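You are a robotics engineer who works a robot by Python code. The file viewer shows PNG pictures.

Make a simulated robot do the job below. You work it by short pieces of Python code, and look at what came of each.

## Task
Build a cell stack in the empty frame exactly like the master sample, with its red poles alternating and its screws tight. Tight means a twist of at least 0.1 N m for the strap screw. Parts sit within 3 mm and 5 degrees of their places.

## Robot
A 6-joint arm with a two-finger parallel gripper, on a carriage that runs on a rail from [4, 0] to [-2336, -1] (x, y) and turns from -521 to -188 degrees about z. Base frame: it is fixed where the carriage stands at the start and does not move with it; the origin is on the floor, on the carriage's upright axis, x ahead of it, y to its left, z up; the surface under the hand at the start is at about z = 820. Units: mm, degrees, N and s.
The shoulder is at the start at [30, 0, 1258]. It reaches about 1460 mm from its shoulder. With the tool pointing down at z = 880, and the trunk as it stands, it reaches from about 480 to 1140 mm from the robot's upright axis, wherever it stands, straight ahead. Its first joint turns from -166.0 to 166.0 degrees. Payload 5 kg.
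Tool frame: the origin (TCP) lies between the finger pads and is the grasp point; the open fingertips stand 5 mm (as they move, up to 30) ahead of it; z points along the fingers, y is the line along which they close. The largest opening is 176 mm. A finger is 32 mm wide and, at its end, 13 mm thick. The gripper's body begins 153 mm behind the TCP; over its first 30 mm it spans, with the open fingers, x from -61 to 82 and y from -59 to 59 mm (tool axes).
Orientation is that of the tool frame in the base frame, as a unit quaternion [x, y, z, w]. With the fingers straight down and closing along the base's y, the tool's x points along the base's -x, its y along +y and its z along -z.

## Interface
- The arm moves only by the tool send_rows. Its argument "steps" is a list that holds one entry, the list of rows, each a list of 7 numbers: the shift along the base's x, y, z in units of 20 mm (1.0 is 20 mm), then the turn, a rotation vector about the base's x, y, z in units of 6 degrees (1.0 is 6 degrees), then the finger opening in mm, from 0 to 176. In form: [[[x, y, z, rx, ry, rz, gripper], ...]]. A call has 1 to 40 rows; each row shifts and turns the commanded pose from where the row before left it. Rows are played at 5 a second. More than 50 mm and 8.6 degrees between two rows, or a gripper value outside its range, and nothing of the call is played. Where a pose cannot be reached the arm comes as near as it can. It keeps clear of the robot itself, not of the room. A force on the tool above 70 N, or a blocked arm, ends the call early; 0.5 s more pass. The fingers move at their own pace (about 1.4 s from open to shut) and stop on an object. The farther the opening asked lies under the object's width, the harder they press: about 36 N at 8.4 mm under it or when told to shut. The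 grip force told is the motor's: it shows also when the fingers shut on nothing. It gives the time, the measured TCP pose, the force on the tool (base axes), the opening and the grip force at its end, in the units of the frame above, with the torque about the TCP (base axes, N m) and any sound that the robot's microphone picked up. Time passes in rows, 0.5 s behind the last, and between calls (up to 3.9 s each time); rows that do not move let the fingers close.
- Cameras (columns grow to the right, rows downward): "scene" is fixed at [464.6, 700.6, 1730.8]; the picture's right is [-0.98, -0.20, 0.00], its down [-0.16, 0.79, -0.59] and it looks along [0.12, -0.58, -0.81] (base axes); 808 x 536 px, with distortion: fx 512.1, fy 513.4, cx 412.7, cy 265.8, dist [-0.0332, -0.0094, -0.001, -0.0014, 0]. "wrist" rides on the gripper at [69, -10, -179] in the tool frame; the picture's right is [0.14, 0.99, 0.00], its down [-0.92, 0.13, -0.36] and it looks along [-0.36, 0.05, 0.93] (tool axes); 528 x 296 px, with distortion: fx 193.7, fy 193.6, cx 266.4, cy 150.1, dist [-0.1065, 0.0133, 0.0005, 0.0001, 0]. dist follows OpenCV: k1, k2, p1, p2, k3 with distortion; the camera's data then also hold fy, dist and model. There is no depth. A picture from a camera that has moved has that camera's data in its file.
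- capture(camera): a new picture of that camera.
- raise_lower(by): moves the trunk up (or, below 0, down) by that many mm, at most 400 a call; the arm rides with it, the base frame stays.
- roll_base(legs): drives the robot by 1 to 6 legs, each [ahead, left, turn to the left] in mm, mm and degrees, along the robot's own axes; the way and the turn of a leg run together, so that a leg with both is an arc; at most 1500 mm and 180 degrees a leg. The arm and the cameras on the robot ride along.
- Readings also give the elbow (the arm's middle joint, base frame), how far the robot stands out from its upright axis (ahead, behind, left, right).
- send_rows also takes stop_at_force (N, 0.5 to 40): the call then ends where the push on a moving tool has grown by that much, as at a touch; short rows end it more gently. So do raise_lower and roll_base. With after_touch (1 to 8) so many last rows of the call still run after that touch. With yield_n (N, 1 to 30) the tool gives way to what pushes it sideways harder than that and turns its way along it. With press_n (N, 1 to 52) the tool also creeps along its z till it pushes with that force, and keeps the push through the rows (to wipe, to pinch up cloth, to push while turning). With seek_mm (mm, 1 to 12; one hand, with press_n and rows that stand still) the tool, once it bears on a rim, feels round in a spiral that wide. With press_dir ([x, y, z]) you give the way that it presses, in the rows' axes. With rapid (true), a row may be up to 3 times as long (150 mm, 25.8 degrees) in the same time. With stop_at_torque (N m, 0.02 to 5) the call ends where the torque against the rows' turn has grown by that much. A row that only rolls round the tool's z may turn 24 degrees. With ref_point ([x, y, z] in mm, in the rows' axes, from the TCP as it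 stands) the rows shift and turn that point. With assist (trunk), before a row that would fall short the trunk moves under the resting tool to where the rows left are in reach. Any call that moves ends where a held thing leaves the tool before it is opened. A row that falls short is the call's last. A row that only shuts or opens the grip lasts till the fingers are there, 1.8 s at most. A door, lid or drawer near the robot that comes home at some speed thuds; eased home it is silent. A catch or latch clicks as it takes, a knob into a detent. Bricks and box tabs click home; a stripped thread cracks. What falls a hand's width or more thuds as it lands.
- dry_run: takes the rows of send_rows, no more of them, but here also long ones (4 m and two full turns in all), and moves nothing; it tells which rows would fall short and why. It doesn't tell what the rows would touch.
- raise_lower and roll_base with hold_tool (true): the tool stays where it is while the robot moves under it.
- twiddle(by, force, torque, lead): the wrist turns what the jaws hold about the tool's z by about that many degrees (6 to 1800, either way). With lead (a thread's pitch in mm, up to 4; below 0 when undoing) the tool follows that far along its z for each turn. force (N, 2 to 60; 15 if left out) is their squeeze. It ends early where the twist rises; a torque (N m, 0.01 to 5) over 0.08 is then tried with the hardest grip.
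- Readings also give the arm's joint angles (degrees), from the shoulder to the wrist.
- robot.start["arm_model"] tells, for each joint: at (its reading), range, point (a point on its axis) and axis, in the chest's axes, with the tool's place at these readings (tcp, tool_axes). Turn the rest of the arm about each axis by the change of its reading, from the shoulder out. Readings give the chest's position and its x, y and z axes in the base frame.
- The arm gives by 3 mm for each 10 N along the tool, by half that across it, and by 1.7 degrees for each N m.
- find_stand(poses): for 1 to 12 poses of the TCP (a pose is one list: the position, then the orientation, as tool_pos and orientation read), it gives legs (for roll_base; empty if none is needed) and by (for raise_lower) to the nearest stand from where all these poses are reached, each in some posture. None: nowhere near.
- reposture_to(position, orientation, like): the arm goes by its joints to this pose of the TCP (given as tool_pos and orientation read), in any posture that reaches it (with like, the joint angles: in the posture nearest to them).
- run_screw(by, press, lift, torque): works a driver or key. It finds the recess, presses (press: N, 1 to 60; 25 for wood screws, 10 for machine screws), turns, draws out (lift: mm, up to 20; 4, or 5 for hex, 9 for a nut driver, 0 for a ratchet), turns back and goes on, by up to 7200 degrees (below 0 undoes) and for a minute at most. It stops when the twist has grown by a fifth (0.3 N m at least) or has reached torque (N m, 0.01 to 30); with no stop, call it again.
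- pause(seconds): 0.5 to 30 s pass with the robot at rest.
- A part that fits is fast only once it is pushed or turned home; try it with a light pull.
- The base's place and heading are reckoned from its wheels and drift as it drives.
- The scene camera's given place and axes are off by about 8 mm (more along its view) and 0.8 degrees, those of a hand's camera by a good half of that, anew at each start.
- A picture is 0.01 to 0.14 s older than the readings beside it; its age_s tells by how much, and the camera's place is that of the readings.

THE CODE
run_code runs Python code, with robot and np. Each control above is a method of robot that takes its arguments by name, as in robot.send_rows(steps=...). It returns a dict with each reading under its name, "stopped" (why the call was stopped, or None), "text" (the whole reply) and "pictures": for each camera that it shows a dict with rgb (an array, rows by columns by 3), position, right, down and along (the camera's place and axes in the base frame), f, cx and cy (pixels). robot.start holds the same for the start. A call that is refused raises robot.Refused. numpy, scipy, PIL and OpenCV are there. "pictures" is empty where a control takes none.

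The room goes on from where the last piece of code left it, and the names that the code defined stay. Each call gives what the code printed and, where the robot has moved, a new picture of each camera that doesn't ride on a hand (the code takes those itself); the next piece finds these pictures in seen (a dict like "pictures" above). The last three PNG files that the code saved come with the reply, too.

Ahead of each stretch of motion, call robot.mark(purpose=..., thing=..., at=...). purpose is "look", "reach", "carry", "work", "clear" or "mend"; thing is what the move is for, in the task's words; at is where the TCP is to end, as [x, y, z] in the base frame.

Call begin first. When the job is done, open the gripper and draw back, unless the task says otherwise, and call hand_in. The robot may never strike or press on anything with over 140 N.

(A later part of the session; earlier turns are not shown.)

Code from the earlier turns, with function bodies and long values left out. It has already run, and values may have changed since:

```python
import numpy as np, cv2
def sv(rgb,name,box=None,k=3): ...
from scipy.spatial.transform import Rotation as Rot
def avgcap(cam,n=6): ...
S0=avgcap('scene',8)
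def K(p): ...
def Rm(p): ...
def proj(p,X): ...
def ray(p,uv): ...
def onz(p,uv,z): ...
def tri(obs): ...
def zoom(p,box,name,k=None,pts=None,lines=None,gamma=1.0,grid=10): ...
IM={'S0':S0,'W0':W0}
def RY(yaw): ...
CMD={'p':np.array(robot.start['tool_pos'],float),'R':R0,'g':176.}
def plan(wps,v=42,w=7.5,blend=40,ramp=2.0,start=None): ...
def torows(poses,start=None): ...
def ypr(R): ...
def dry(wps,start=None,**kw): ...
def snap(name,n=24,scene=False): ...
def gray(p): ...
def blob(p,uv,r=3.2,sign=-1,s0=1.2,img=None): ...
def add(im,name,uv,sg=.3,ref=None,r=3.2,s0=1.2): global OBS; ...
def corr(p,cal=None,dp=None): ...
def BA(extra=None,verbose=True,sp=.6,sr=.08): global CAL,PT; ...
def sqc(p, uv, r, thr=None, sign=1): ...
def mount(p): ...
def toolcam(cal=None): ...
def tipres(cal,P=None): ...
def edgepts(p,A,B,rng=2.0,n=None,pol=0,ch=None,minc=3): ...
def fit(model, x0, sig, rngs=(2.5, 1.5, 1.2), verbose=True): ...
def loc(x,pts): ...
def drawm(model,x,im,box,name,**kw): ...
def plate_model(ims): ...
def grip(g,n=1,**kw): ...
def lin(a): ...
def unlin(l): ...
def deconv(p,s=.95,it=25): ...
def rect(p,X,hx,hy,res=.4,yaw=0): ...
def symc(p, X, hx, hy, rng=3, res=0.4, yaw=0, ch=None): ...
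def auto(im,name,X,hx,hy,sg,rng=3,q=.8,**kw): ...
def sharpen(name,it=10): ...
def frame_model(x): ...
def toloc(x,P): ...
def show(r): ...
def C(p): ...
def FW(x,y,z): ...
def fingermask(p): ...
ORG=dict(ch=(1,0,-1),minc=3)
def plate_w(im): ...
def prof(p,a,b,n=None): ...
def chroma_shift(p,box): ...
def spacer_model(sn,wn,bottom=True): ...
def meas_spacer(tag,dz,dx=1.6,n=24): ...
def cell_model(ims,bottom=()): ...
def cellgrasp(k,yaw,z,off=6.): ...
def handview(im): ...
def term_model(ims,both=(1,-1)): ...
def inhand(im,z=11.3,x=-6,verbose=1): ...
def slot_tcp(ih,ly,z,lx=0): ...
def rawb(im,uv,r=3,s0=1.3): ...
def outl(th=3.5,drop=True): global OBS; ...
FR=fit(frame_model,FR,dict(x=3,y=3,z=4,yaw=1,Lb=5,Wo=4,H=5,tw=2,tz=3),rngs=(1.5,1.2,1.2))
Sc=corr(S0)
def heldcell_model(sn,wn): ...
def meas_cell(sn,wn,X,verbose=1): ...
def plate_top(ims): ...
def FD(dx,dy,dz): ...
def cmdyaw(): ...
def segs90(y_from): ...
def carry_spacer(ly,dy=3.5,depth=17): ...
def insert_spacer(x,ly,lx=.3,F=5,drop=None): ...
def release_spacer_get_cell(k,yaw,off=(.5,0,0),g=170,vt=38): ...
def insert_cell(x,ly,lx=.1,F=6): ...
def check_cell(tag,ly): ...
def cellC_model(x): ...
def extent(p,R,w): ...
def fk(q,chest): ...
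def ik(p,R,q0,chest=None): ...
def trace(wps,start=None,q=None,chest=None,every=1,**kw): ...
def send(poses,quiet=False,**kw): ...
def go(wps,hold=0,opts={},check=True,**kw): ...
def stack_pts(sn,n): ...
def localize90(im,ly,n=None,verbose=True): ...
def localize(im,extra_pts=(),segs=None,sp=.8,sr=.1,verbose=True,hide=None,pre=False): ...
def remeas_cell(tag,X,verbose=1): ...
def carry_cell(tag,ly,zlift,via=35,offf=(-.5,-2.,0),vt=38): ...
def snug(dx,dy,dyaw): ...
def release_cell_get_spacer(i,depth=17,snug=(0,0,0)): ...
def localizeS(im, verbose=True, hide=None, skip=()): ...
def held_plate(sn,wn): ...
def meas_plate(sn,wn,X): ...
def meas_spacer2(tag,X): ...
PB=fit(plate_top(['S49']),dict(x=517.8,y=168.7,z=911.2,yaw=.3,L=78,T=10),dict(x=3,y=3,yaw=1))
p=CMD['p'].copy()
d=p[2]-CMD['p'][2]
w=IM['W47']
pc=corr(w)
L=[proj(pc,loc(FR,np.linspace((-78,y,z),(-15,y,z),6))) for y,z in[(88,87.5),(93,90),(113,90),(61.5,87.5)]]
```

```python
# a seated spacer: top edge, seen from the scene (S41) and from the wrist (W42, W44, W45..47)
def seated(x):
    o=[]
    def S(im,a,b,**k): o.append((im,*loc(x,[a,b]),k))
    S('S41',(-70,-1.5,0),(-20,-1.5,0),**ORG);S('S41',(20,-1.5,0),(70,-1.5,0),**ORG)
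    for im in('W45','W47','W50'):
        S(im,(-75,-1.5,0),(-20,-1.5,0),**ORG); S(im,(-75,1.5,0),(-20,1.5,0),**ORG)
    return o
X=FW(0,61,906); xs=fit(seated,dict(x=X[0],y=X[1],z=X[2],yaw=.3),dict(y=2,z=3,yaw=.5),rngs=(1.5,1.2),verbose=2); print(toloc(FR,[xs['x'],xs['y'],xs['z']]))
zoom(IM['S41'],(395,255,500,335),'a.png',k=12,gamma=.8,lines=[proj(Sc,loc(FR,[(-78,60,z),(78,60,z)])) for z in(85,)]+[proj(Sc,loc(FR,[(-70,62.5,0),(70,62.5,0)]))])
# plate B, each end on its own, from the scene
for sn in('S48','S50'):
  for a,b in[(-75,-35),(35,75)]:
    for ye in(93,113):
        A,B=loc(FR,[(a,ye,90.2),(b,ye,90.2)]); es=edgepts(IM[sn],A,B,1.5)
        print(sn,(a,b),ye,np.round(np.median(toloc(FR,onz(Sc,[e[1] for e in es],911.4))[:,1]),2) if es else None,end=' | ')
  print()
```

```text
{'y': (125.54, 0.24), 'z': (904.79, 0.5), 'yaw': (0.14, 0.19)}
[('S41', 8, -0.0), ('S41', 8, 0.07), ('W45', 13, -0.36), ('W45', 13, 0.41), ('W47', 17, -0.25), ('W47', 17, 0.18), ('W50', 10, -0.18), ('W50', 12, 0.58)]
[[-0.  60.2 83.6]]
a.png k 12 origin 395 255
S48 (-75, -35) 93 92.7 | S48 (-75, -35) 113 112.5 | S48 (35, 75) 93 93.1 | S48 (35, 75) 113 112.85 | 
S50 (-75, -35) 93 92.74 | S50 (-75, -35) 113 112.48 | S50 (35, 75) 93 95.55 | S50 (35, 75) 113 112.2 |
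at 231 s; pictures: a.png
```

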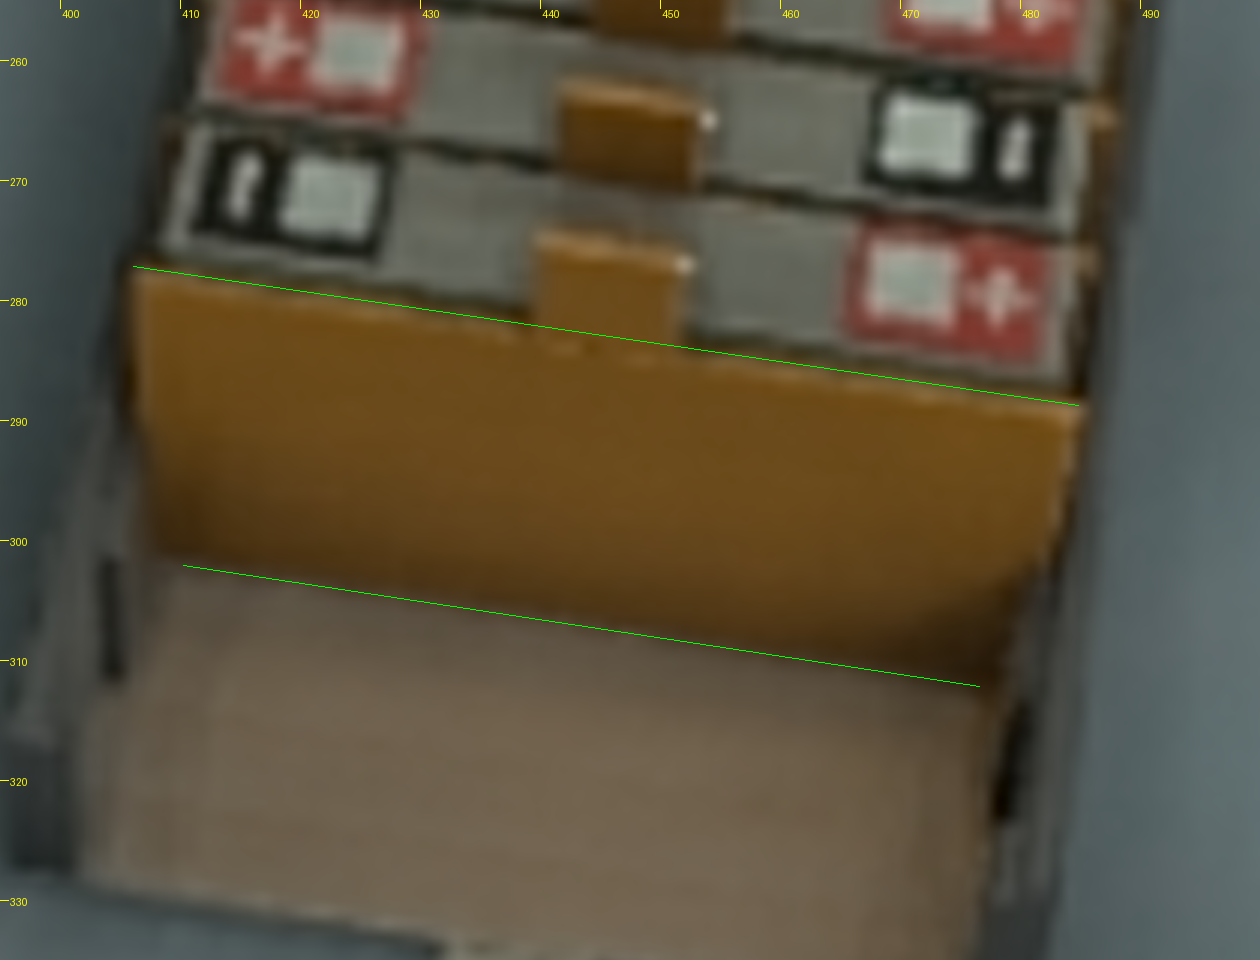

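```python
p=CMD['p'].copy(); y0=cmdyaw()-.15
r=go([(p+FD(-.1,-.9,1),y0,None,0,1.5),(p+FD(-.1,-.9,-7),y0,None,0,2.5),(p+FD(-.1,-.3,-40),y0,None,0,5),(p+FD(-.1,-.1,-52),y0,None,0,3),(p+FD(-.1,-.1,-74),y0,None,0,5)],v=5,ramp=1,opts=dict(stop_at_force=5))
d=p[2]-CMD['p'][2]; print('sank',d)
x=meas_spacer2('51',FW(.2,90.5,994.7-d))
zoom(IM['S51'],(385,215,505,345),'b.png',k=8,gamma=.8)
```

```text
t 236.0 pos [517.6, 155.6, 966.8] yaw,lean [0.23, -0.23, -0.0] F [2.2, 1.1, -2.2] T [0.12, -0.18, -0.08] w 2.5 gf 30.1 | pos-cmd [1.6, -1.0, -1.8]
sank 74.0
W51 dp [-1.66, -0.89, 0.08, 0.01, 0.02, -0.06] pts 8 edges 2 rms 0.62 cam [ 446.7  148.3 1142. ]
{'x': (517.8, 0.17), 'y': (155.11, 0.22), 'z': (922.41, 0.43), 'yaw': (0.22, 0.22), 'rx': (0.01, 0.2), 'ry': (-0.1, 0.31), 'T': (1.71, 0.1), 'b': (2.12, 0.32)}
local top [ -0.1  89.8 101.2]
b.png k 8 origin 385 215
at 236 s; pictures: scene, b.png
```

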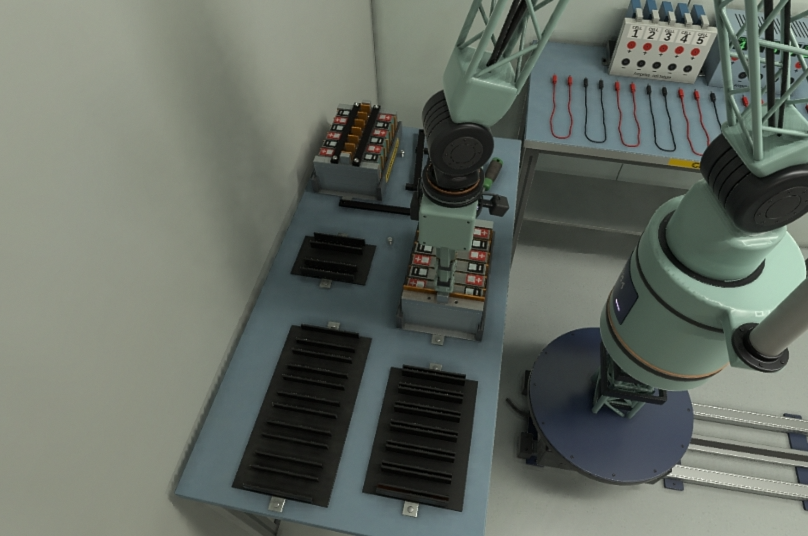

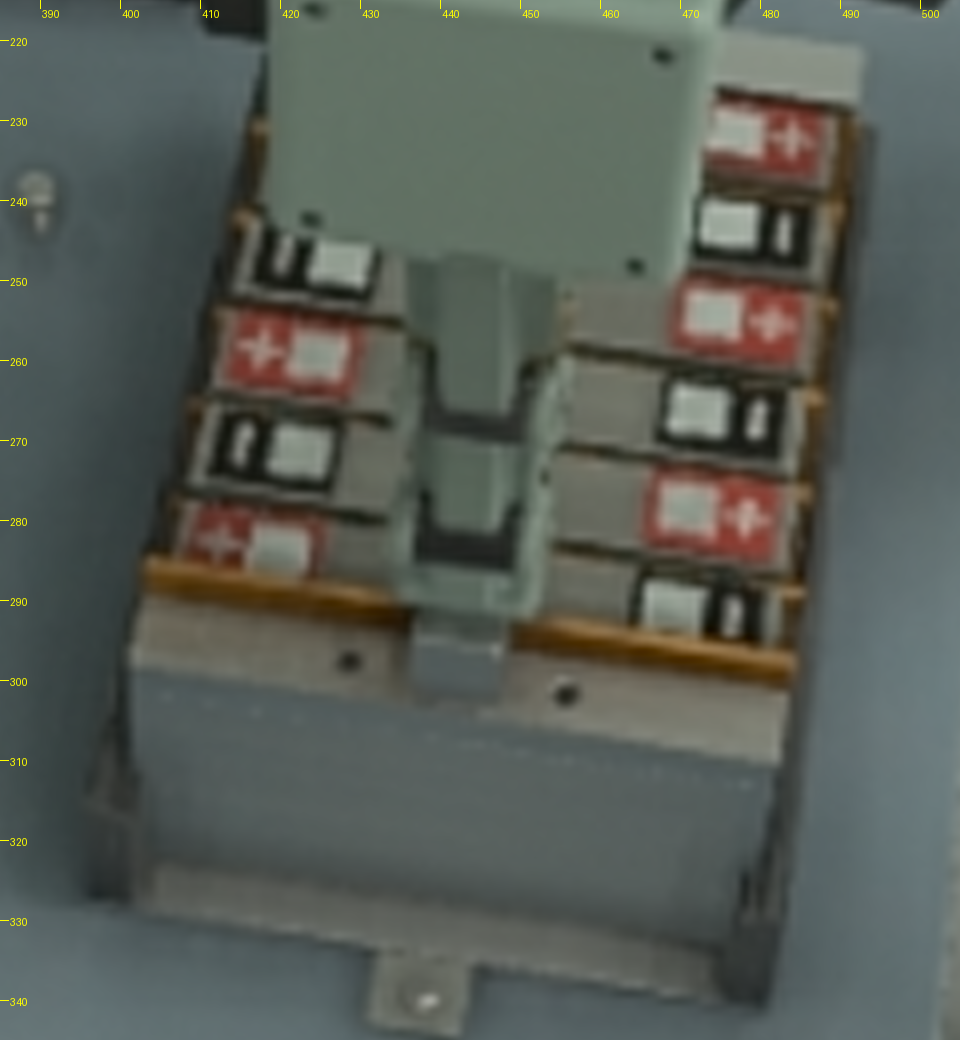

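```python
import inspect
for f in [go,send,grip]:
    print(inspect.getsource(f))
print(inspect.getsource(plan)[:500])
p=snap('W52',12)
zoom(p,(0,0,528,296),'a.png',k=3,grid=50)
s=snap('S52',8,scene=True)
zoom(s,(250,150,600,400),'b.png',k=4,grid=50)
```

```text
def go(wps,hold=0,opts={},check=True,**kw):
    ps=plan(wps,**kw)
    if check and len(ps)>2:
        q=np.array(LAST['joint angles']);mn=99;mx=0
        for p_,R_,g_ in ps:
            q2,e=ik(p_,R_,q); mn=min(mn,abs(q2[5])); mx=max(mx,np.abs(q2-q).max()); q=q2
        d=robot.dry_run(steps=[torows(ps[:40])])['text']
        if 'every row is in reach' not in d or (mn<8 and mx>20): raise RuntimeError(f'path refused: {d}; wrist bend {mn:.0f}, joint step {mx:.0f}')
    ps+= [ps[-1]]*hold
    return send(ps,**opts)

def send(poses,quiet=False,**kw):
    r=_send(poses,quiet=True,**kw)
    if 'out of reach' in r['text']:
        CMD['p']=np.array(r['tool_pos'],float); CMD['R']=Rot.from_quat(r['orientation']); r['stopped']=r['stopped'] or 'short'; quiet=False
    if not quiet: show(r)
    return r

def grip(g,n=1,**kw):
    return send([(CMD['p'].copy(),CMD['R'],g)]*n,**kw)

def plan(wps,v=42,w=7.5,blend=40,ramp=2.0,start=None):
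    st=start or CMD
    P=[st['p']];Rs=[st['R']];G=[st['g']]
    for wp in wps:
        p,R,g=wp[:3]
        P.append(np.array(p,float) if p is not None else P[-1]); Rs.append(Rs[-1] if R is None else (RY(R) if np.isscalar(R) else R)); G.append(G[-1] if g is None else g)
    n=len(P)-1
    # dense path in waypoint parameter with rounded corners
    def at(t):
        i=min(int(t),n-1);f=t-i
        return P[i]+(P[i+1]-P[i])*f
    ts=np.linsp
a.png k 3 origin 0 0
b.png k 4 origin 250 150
at 236 s; pictures: a.png, b.png
```

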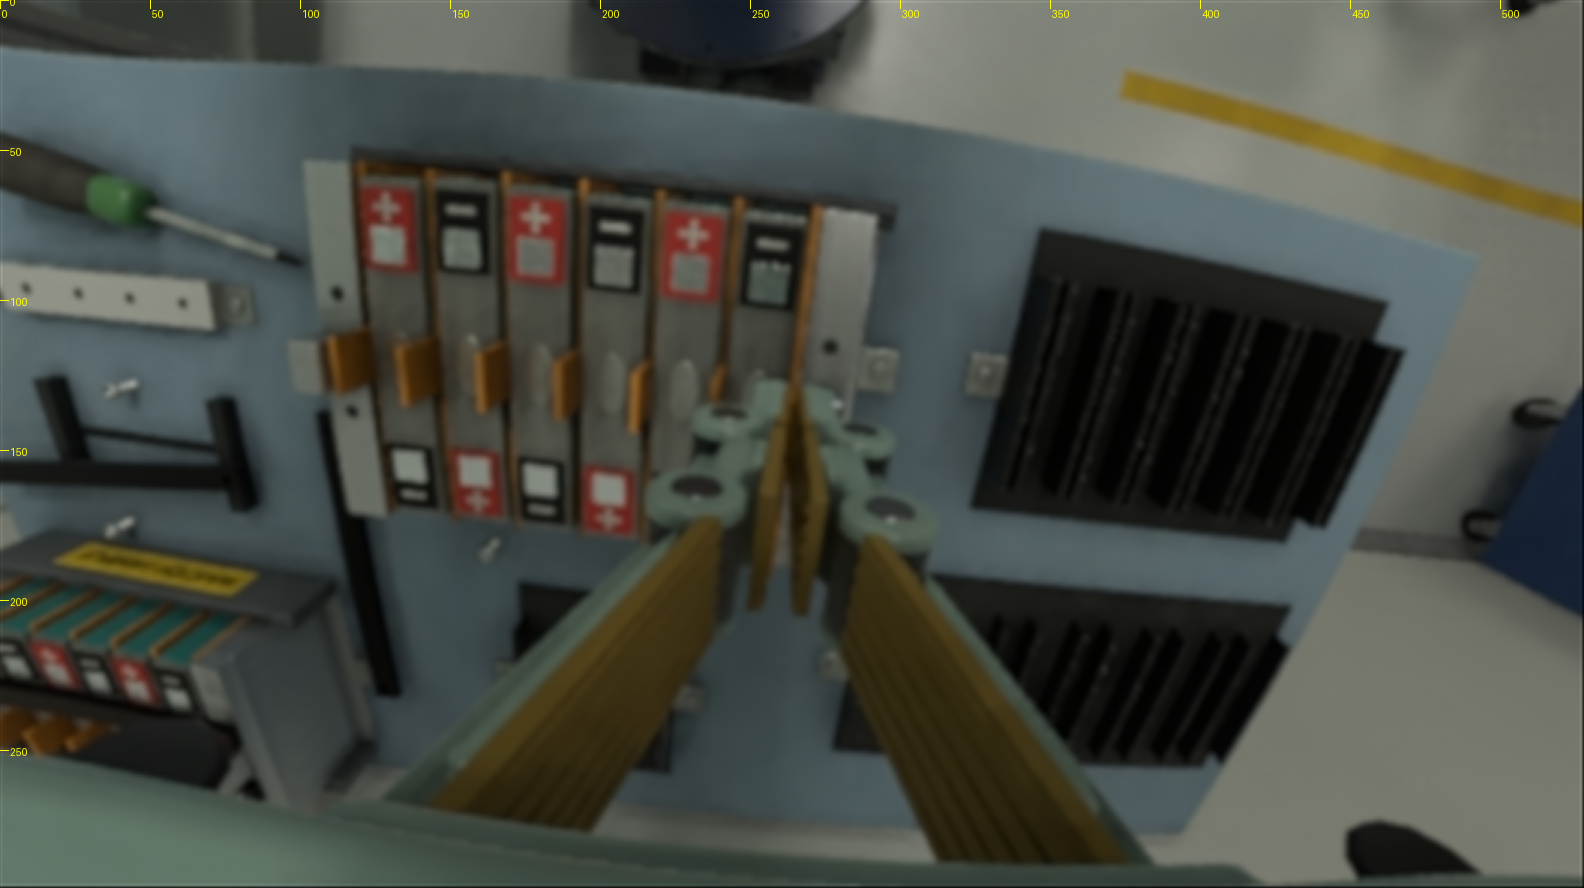

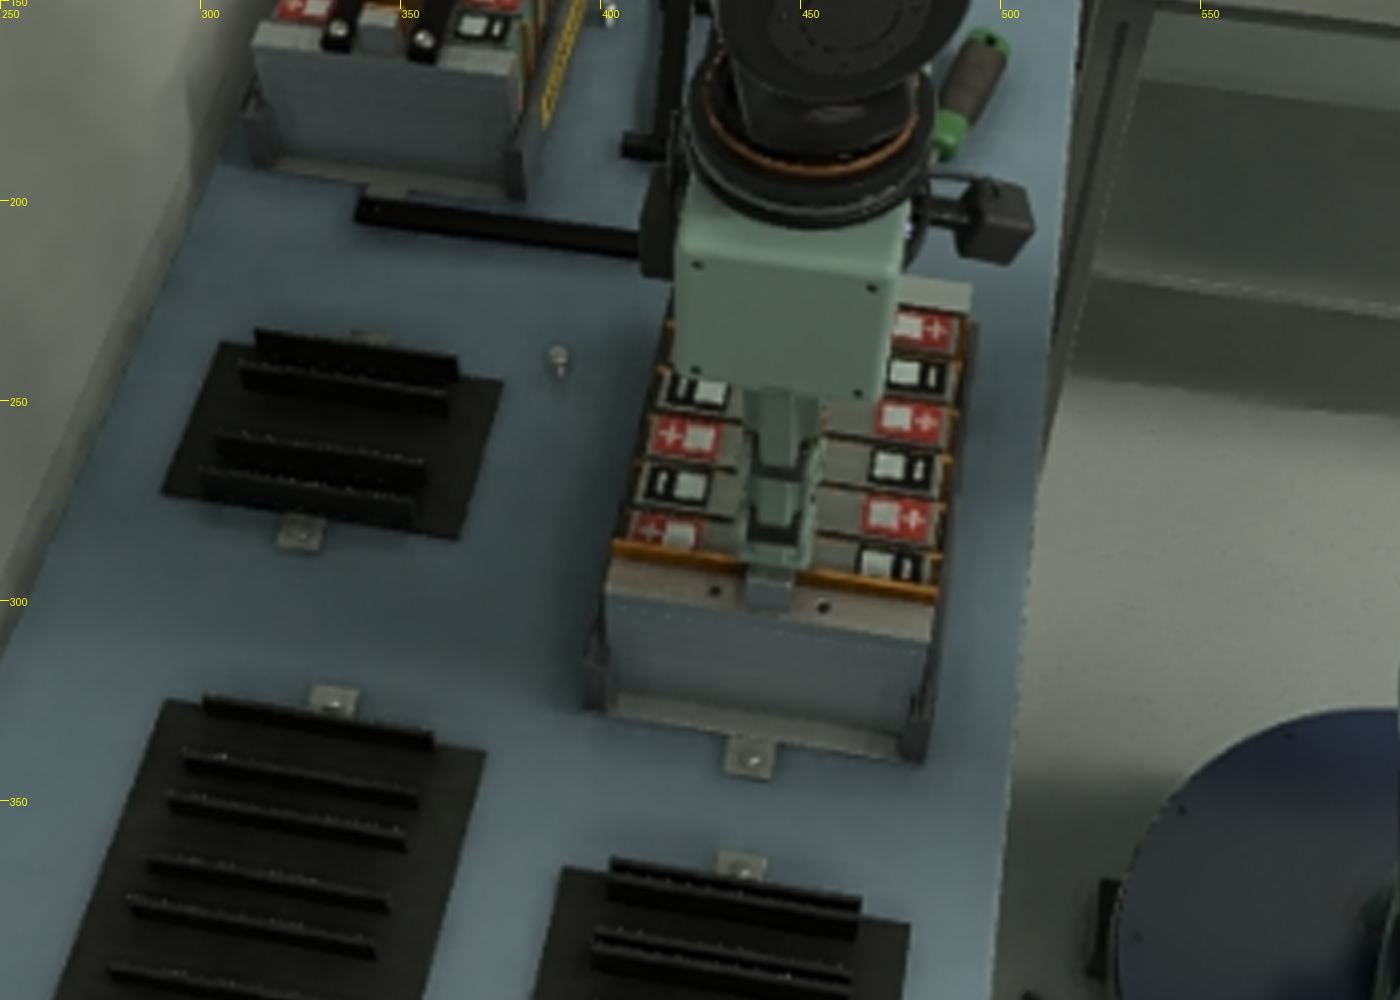

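```python
robot.mark(purpose="clear",thing="last spacer",at=[float(v) for v in CMD['p']])
r=grip(11,2)
p=snap('W53',12)
zoom(p,(200,40,340,200),'a.png',k=7,grid=20)
s=snap('S53',8,scene=True)
zoom(s,(380,230,510,350),'b.png',k=9,grid=20)
```

```text
t 237.0 pos [517.6, 155.6, 966.8] yaw,lean [0.23, 0.23, 0.0] F ('mean', [0.08, 0.29, 0.37]) T [0.03, 0.02, 0.01] w 10.7 gf 0.2 | pos-cmd [1.6, -1.0, -1.8]
a.png k 7 origin 200 40
b.png k 9 origin 380 230
at 237 s; pictures: scene, a.png, b.png
```

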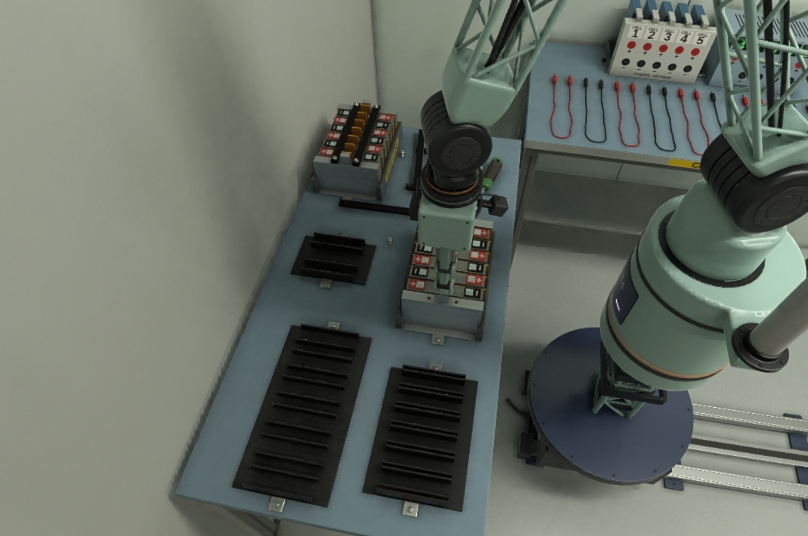

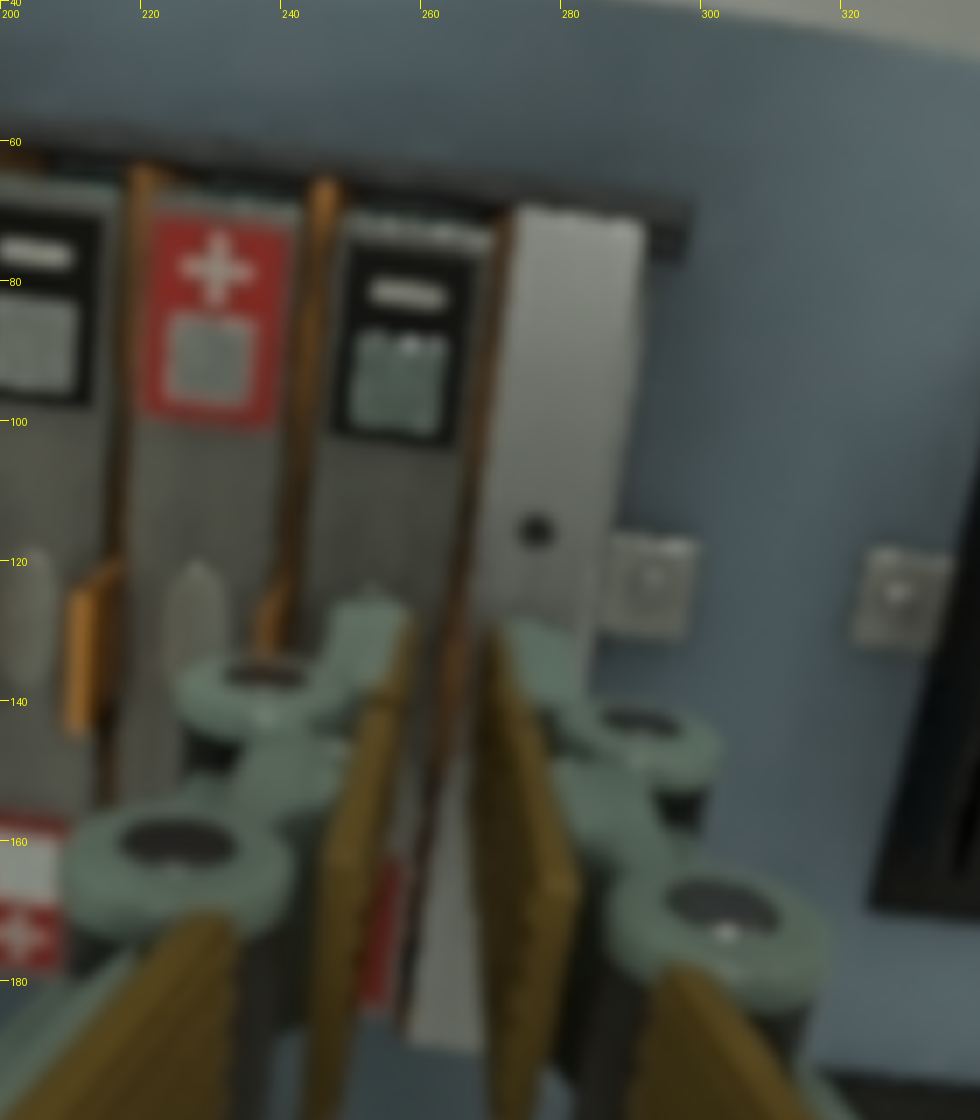

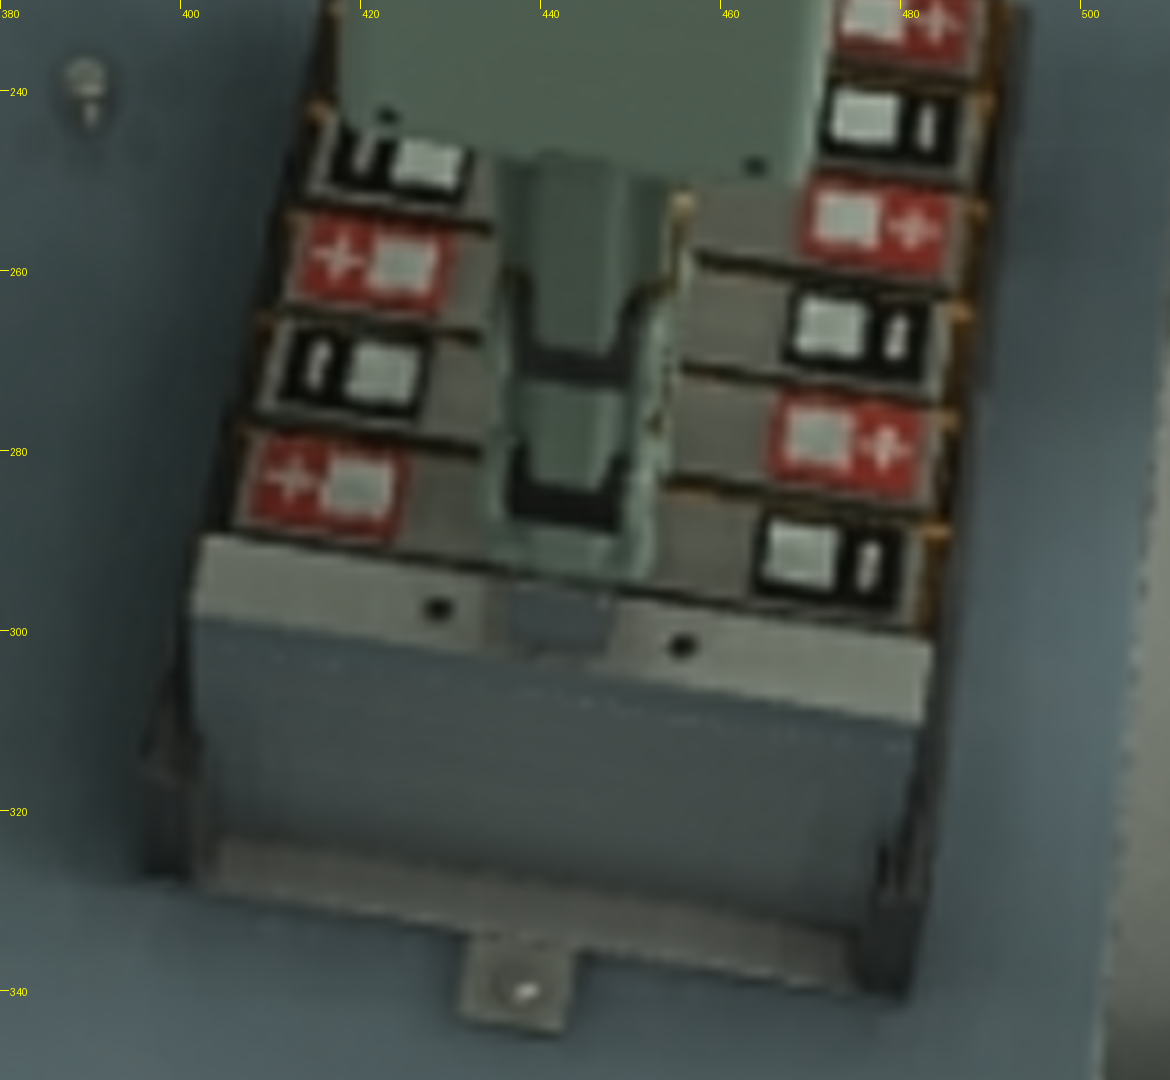

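```python
for k,p in IM.items():
    if 'tcp' in p: print(k,np.round(p['tcp']).astype(int).tolist(), np.round(ypr(p['quat']),0).tolist() if 'quat' in p else '',p.get('w'), end=' | ')
print()
print(PT)
zoom(IM['S53'],(300,90,520,260),'a.png',k=6,grid=20,gamma=.7)
zoom(S0,(300,90,520,260),'b.png',k=6,grid=20,gamma=.7)
```

```text
Traceback (most recent call last):
  File "code96", line 3, in <module>
    if 'tcp' in p: print(k,np.round(p['tcp']).astype(int).tolist(), np.round(ypr(p['quat']),0).tolist() if 'quat' in p else '',p.get('w'), end=' | ')
                                                                             ~~~^^^^^^^^^^^
  File "code6", line 46, in ypr
    D=R*R0.inv(); z=D.apply([0,0,1]); x=D.apply([1,0,0])
      ~^~~~~~~~~
TypeError: unsupported operand type(s) for *: 'float' and 'scipy.spatial.transform._rotation.Rotation'
at 237 s; pictures: none, as the robot has not moved
```

```python
for k,p in IM.items():
    if 'tcp' in p: print(k,np.round(p['tcp']).astype(int).tolist(), np.round(ypr(Rot.from_quat(p['quat'])),0).tolist() if 'quat' in p else '',p.get('w'), end=' | ')
print()
print({k:np.round(v,1).tolist() for k,v in PT.items()})
zoom(IM['S53'],(300,90,520,260),'a.png',k=6,grid=20,gamma=.7)
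zoom(S0,(300,90,520,260),'b.png',k=6,grid=20,gamma=.7)
```

```text
W1 [611, -109, 1081] [0.0, 0.0, 0.0] 176.1 | S1 [611, -109, 1081] [0.0, 0.0, 0.0] 176.1 | W2 [779, 7, 1000] [-0.0, 0.0, 0.0] 44.3 | S2 [779, 7, 1000] [-0.0, 0.0, 0.0] 44.3 | W3 [779, 10, 943] [0.0, 0.0, 0.0] 13.8 | S3 [779, 10, 943] [0.0, 0.0, 0.0] 13.8 | W4 [519, -39, 1011] [0.0, -0.0, 0.0] 13.8 | S4 [519, -39, 1011] [0.0, -0.0, 0.0] 13.8 | W5 [519, -38, 983] [0.0, 0.0, 0.0] 13.8 | S5 [519, -38, 983] [0.0, 0.0, 0.0] 13.8 | S6 [519, -39, 945] [0.0, -0.0, 0.0] 13.8 | W6 [519, -39, 945] [0.0, -0.0, 0.0] 13.8 | W7 [514, 284, 948] [0.0, 0.0, 0.0] 2.7 | S7 [514, 284, 948] [0.0, 0.0, 0.0] 2.7 | W8 [521, -24, 1003] [0.0, -0.0, -0.0] 2.7 | S8 [521, -24, 1003] [0.0, -0.0, -0.0] 2.7 | W9 [518, -27, 999] [0.0, -0.0, -0.0] 2.7 | S9 [518, -27, 999] [0.0, -0.0, -0.0] 2.7 | W10 [517, -26, 992] [0.0, 0.0, -0.0] 2.7 | S10 [517, -26, 992] [0.0, 0.0, -0.0] 2.7 | W11 [516, -26, 968] [0.0, -0.0, -0.0] 2.7 | S11 [516, -26, 968] [0.0, -0.0, -0.0] 2.7 | W12 [630, 361, 896] [-3.0, 0.0, 0.0] 169.6 | S12 [630, 361, 896] [-3.0, 0.0, 0.0] 169.6 | H [733, 534, 900] [90.0, -0.0, -0.0] 148.0 | W13 [630, 361, 896] [-3.0, 0.0, -0.0] 148.0 | W14 [518, -2, 954] [90.0, 0.0, 0.0] 148.0 | S14 [518, -2, 954] [90.0, 0.0, 0.0] 148.0 | W15 [520, -7, 900] [90.0, -0.0, 0.0] 148.0 | S15 [520, -7, 900] [90.0, -0.0, 0.0] 148.0 | W16 [517, 9, 999] [0.0, -0.0, 0.0] 2.8 | S16 [517, 9, 999] [0.0, -0.0, 0.0] 2.8 | S17 [520, 3, 945] [0.0, -0.0, 0.0] 2.8 | W18 [658, 133, 896] [3.0, 0.0, -0.0] 169.6 | Wg [733, 534, 900] [90.0, -0.0, -0.0] 148.0 | W19 [517, 30, 956] [90.0, -0.0, 0.0] 148.3 | S19 [517, 30, 956] [90.0, -0.0, 0.0] 148.3 | W20 [522, 30, 943] [90.0, 0.0, -0.0] 148.3 | S20 [522, 30, 943] [90.0, 0.0, -0.0] 148.3 | W21 [520, 29, 944] [90.0, 0.0, -0.0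] 148.3 | S21 [520, 29, 944] [90.0, 0.0, -0.0] 148.3 | W22 [518, 27, 901] [90.0, 0.0, -0.0] 148.3 | S22 [518, 27, 901] [90.0, 0.0, -0.0] 148.3 | W23 [519, 38, 998] [0.0, 0.0, 0.0] 2.7 | S23 [519, 38, 998] [0.0, 0.0, 0.0] 2.7 | W24 [857, 212, 950] [-57.0, -14.0, 24.0] 43.8 | S24 [857, 212, 950] [-57.0, -14.0, 24.0] 43.8 | W25 [709, 189, 910] [0.0, -28.0, -0.0] 26.7 | S25 [709, 189, 910] [0.0, -28.0, -0.0] 26.7 | S26 [709, 188, 904] [0.0, -29.0, -0.0] 41.8 | W27 [709, 192, 951] [25.0, -23.0, -5.0] 170.2 | S28 [725, 192, 961] [90.0, -0.0, -0.0] 170.2 | W28 [725, 192, 961] [90.0, -0.0, -0.0] 170.2 | W29 [517, 59, 953] [91.0, 0.0, 0.0] 148.1 | S29 [517, 59, 953] [91.0, 0.0, 0.0] 148.1 | W30 [520, 57, 914] [91.0, 0.0, 0.0] 148.1 | S30 [520, 57, 914] [91.0, 0.0, 0.0] 148.1 | W31 [520, 56, 903] [90.0, 1.0, 0.0] 148.1 | S31 [520, 56, 903] [90.0, 1.0, 0.0] 148.1 | W32 [520, 69, 1000] [0.0, 0.0, 0.0] 2.9 | S32 [520, 69, 1000] [0.0, 0.0, 0.0] 2.9 | W33 [734, 364, 899] [90.0, 0.0, 0.0] 169.8 | S33 [734, 364, 899] [90.0, 0.0, 0.0] 169.8 | W34 [517, 91, 953] [90.0, 0.0, 0.0] 148.0 | S34 [517, 91, 953] [90.0, 0.0, 0.0] 148.0 | W35 [519, 88, 901] [90.0, -0.0, 0.0] 148.0 | S35 [519, 88, 901] [90.0, -0.0, 0.0] 148.0 | W36 [519, 100, 997] [0.0, 0.0, 0.0] 2.8 | S36 [519, 100, 997] [0.0, 0.0, 0.0] 2.8 | W37 [732, 474, 900] [90.0, 0.0, -0.0] 169.8 | S37 [732, 474, 900] [90.0, 0.0, -0.0] 169.8 | W38 [518, 123, 954] [90.0, 0.0, -0.0] 147.9 | S38 [518, 123, 954] [90.0, 0.0, -0.0] 147.9 | W39 [519, 117, 902] [90.0, -0.0, -0.0] 147.9 | S39 [519, 117, 902] [90.0, -0.0, -0.0] 147.9 | W40 [520, 129, 1000] [0.0, 0.0, -0.0] 2.8 | S40 [520, 129, 1000] [0.0, 0.0, -0.0] 2.8 | W41 [733, 534, 900] [90.0, 0.0, 0.0] 169.6 | S41 [733, 534, 900] [90.0, 0.0, 0.0] 169.6 | W42 [516, 150, 957] [90.0, 0.0, -0.0] 148.0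 | S42 [516, 150, 957] [90.0, 0.0, -0.0] 148.0 | W43 [517, 151, 947] [90.0, -0.0, -0.0] 148.0 | S43 [517, 151, 947] [90.0, -0.0, -0.0] 148.0 | W44 [518, 148, 902] [90.0, -0.0, -0.0] 148.0 | S44 [518, 148, 902] [90.0, -0.0, -0.0] 148.0 | W45 [518, 169, 1000] [0.0, 0.0, -0.0] 14.3 | S45 [518, 169, 1000] [0.0, 0.0, -0.0] 14.3 | W46 [519, 170, 949] [0.0, -0.0, 0.0] 14.3 | S46 [519, 170, 949] [0.0, -0.0, 0.0] 14.3 | W47 [518, 168, 944] [0.0, -0.0, -0.0] 14.3 | S47 [518, 168, 944] [0.0, -0.0, -0.0] 14.3 | W48 [518, 154, 1048] [0.0, 0.0, 0.0] 2.5 | S48 [518, 154, 1048] [0.0, 0.0, 0.0] 2.5 | S49 [520, 158, 1042] [0.0, -0.0, 0.0] 2.5 | W49 [520, 158, 1042] [0.0, -0.0, 0.0] 2.5 | W50 [518, 157, 1043] [0.0, -0.0, 0.0] 2.5 | S50 [518, 157, 1043] [0.0, -0.0, 0.0] 2.5 | W51 [518, 156, 967] [0.0, -0.0, -0.0] 2.5 | S51 [518, 156, 967] [0.0, -0.0, -0.0] 2.5 | W52 [518, 156, 967] [0.0, -0.0, -0.0] 2.5 | S52 [518, 156, 967] [0.0, -0.0, -0.0] 2.5 | W53 [518, 156, 967] [0.0, 0.0, 0.0] 10.7 | S53 [518, 156, 967] [0.0, 0.0, 0.0] 10.7 | 
{'cA': [649.1, 133.2, 905.1], 'cAm': [646.8, 181.6, 907.8], 'cAp': [652.5, 85.3, 907.7], 'dhole': [447.7, -313.7, 847.6], 'dtip': [495.9, -131.8, 821.9], 'eA1': [753.1, 8.7, 910.2], 'eA2': [804.6, 9.0, 910.2], 'eAt': [779.0, 9.1, 934.3], 'eB1': [753.0, 83.7, 910.1], 'eB2': [804.5, 83.8, 910.2], 'eBt': [778.3, 84.3, 934.3], 'etab': [779.0, -20.8, 818.6], 'fA1': [493.2, -37.8, 911.1], 'fA2': [544.9, -38.3, 911.1], 'ft1': [518.6, -74.5, 821.7], 'ft2': [518.3, 204.3, 821.6], 'h1': [525.6, -334.8, 827.4], 'h2': [525.5, -294.7, 827.5], 'h3': [525.3, -254.6, 827.4], 'h4': [525.1, -214.6, 827.5], 'hA1': [492.9, -38.6, 978.6], 'hA2': [544.8, -38.5, 978.6], 'hBm': [566.5, -6.9, 965.5], 'hBp': [470.6, -6.8, 965.6], 'ms1': [774.5, -378.1, 921.4], 'ms2': [773.6, -171.1, 921.3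], 'ms3': [827.3, -377.4, 921.4], 'ms4': [825.9, -170.7, 921.4], 'msp6': [799.5, -212.8, 932.4], 'mt': [799.0, -169.7, 935.6], 'p1': [752.5, -350.4, 912.6], 'p2': [752.6, -319.4, 912.6], 'p3': [752.3, -289.2, 912.6], 'p4': [752.2, -258.6, 912.6], 'p5': [752.0, -228.0, 912.7], 'p6': [752.0, -197.6, 912.6], 'q1': [849.3, -350.0, 912.6], 'q2': [849.5, -319.5, 912.6], 'q3': [849.2, -288.9, 912.6], 'q4': [849.1, -258.6, 912.7], 'q5': [848.8, -228.0, 912.7], 'q6': [849.0, -197.4, 912.7], 'scrA': [558.0, -416.4, 832.6], 'scrB': [585.6, -281.0, 832.6], 'scrC': [696.3, -320.8, 832.6], 'scrD': [665.0, -22.4, 832.6], 'sl1': [442.4, 4.4, 863.9], 'sl2': [442.3, 35.0, 863.9], 'sl3': [442.3, 65.4, 863.9], 'sl4': [441.7, 95.6, 863.9], 'sl5': [441.7, 126.0, 863.8], 'spf0': [590.7, 284.9, 905.3], 'spf1': [590.7, 321.1, 904.9], 'spf2': [591.0, 356.6, 904.9], 'spf3': [590.6, 393.2, 905.2], 'spf4': [590.2, 433.7, 904.4], 'spf5': [590.3, 465.0, 904.8], 'spf6': [590.1, 501.4, 905.2], 'spn0': [434.9, 284.3, 904.8], 'spn1': [434.7, 319.8, 905.2], 'spn2': [434.4, 355.9, 905.3], 'spn3': [434.3, 391.5, 905.1], 'spt0': [512.6, 283.6, 930.9], 'spt1': [512.6, 319.3, 931.0], 'spt2': [512.4, 355.1, 931.3], 'spt3': [512.0, 391.4, 931.5], 'spt4': [511.9, 433.4, 931.1], 'st1a': [659.3, -402.3, 838.5], 'st1b': [635.6, -197.7, 837.4], 'st2a': [596.7, -125.7, 822.4], 'st2b': [803.0, -118.4, 829.6], 'stab': [512.2, 264.9, 822.4]}
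a.png k 6 origin 300 90
b.png k 6 origin 300 90
at 237 s; pictures: a.png, b.png
```

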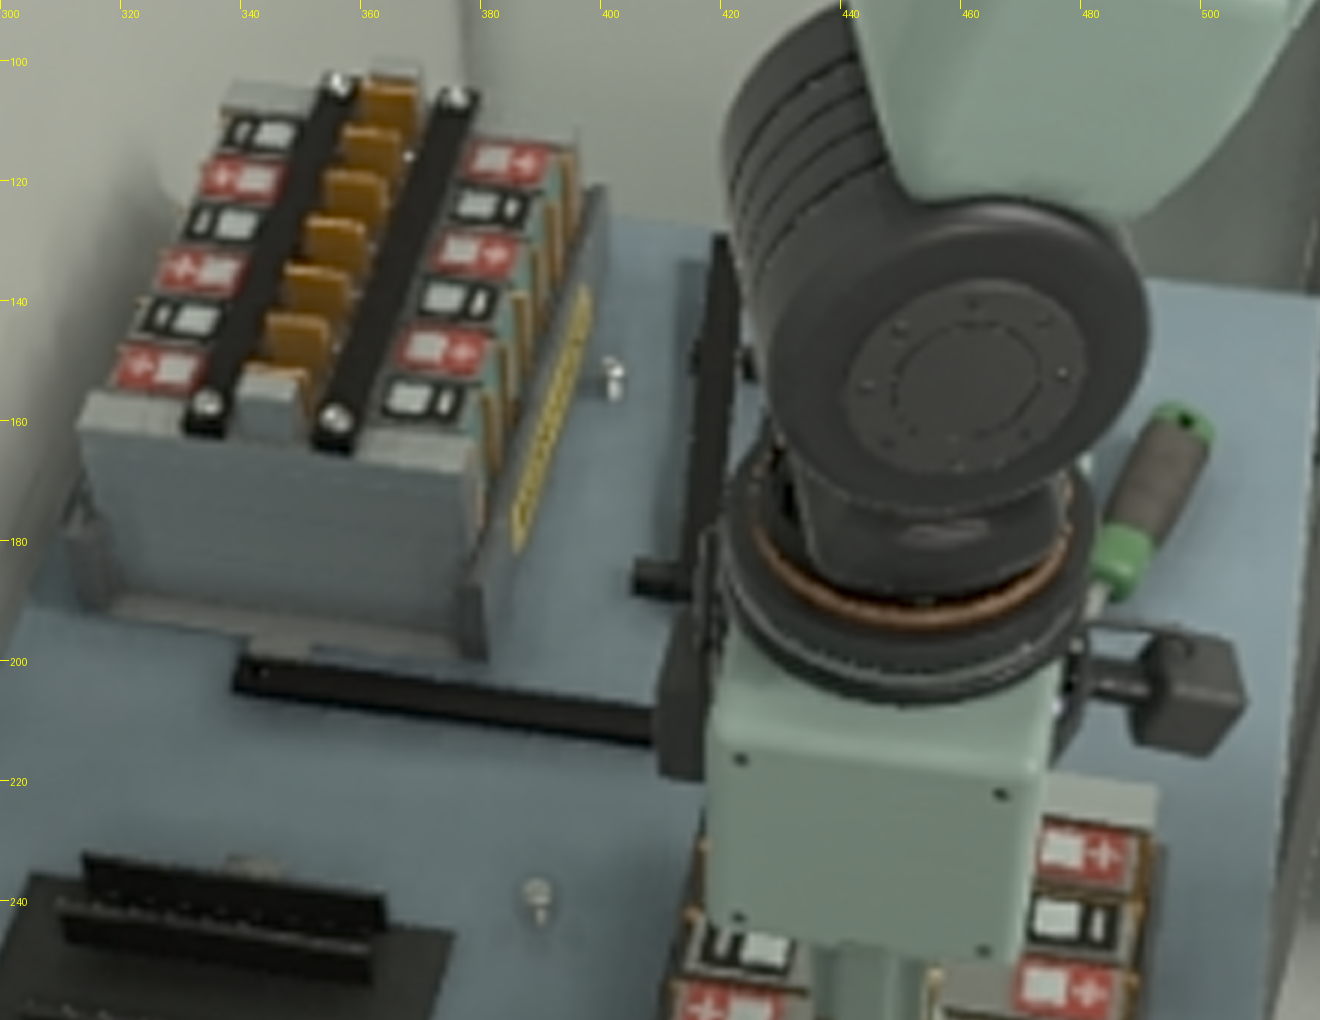

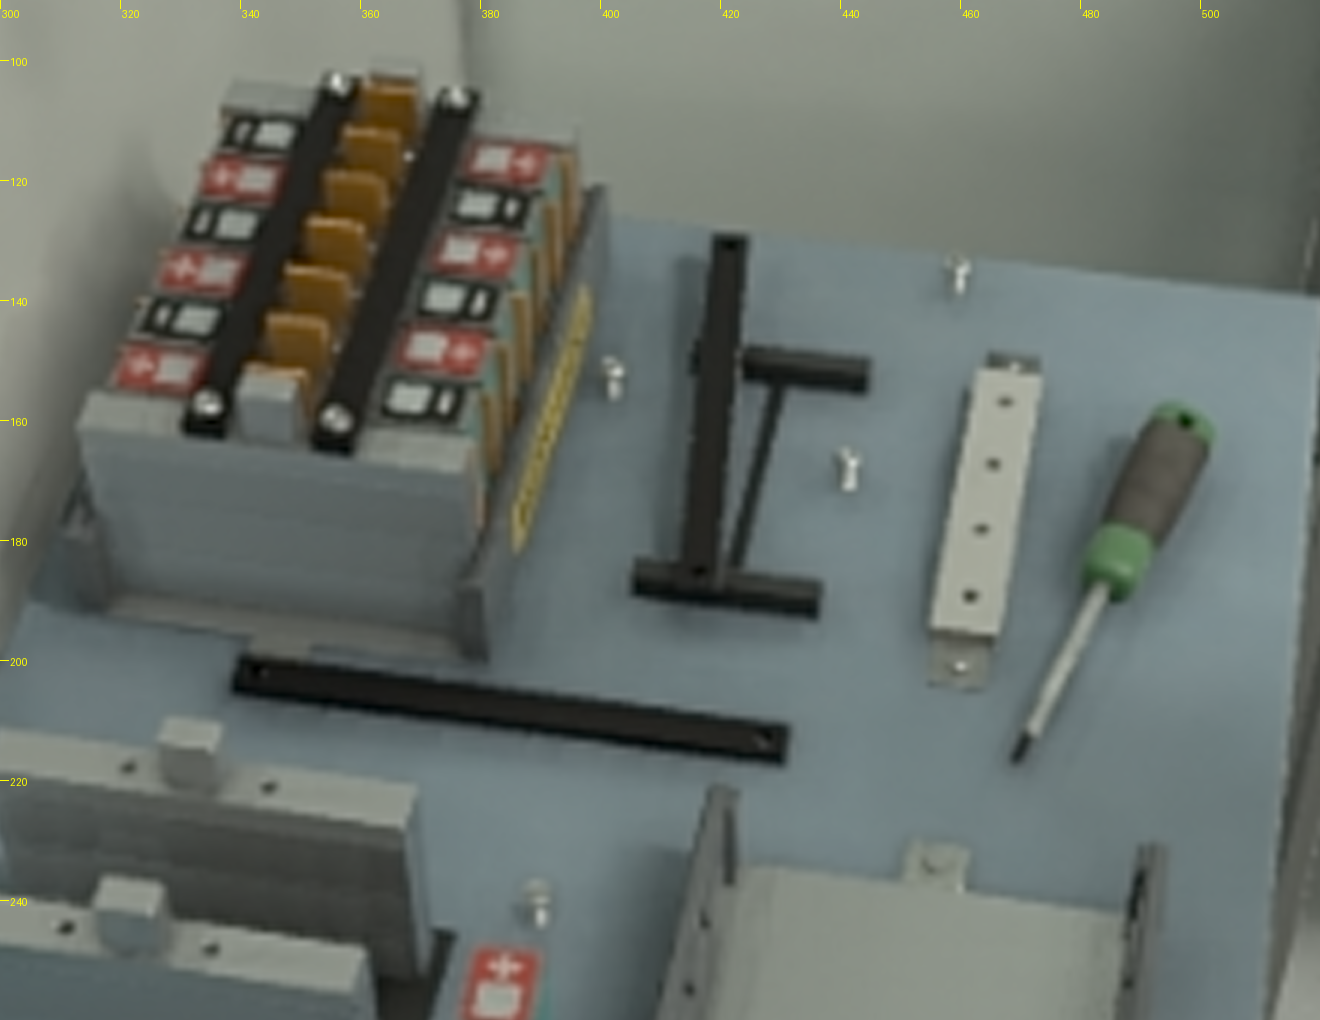

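```python
localizeS('W53')
sharpen('W53')
print([k for k in IM if k.startswith('W53')])
p=IM['W53']; pc=corr(p)
L=[]
for y in [-92,-61.5,-31,-0.5,30,60.5,90.5]:
    L.append(proj(pc,[FW(-12.5,y,931.2),FW(12.5,y,931.2)])); L.append(proj(pc,[FW(-78,y,905.2),FW(-60,y,905.2)]))
zoom(p,(150,50,310,170),'a.png',k=9,lines=L,gamma=.7,grid=20)
zoom(IM['W1'],(120,0,440,296),'b.png',k=4,gamma=.6,grid=20)
zoom(IM['W2'],(0,0,260,296),'c.png',k=4,gamma=.6,grid=20)
```

```text
W53 dp [-1.2, -1.17, 1.45, -0.09, 0.05, 0.07] pts 8 edges 1 rms 0.83 cam [ 448.3  148.6 1141.9]
['W53']
a.png k 9 origin 150 50
b.png k 4 origin 120 0
c.png k 4 origin 0 0
at 237 s; pictures: a.png, b.png, c.png
```

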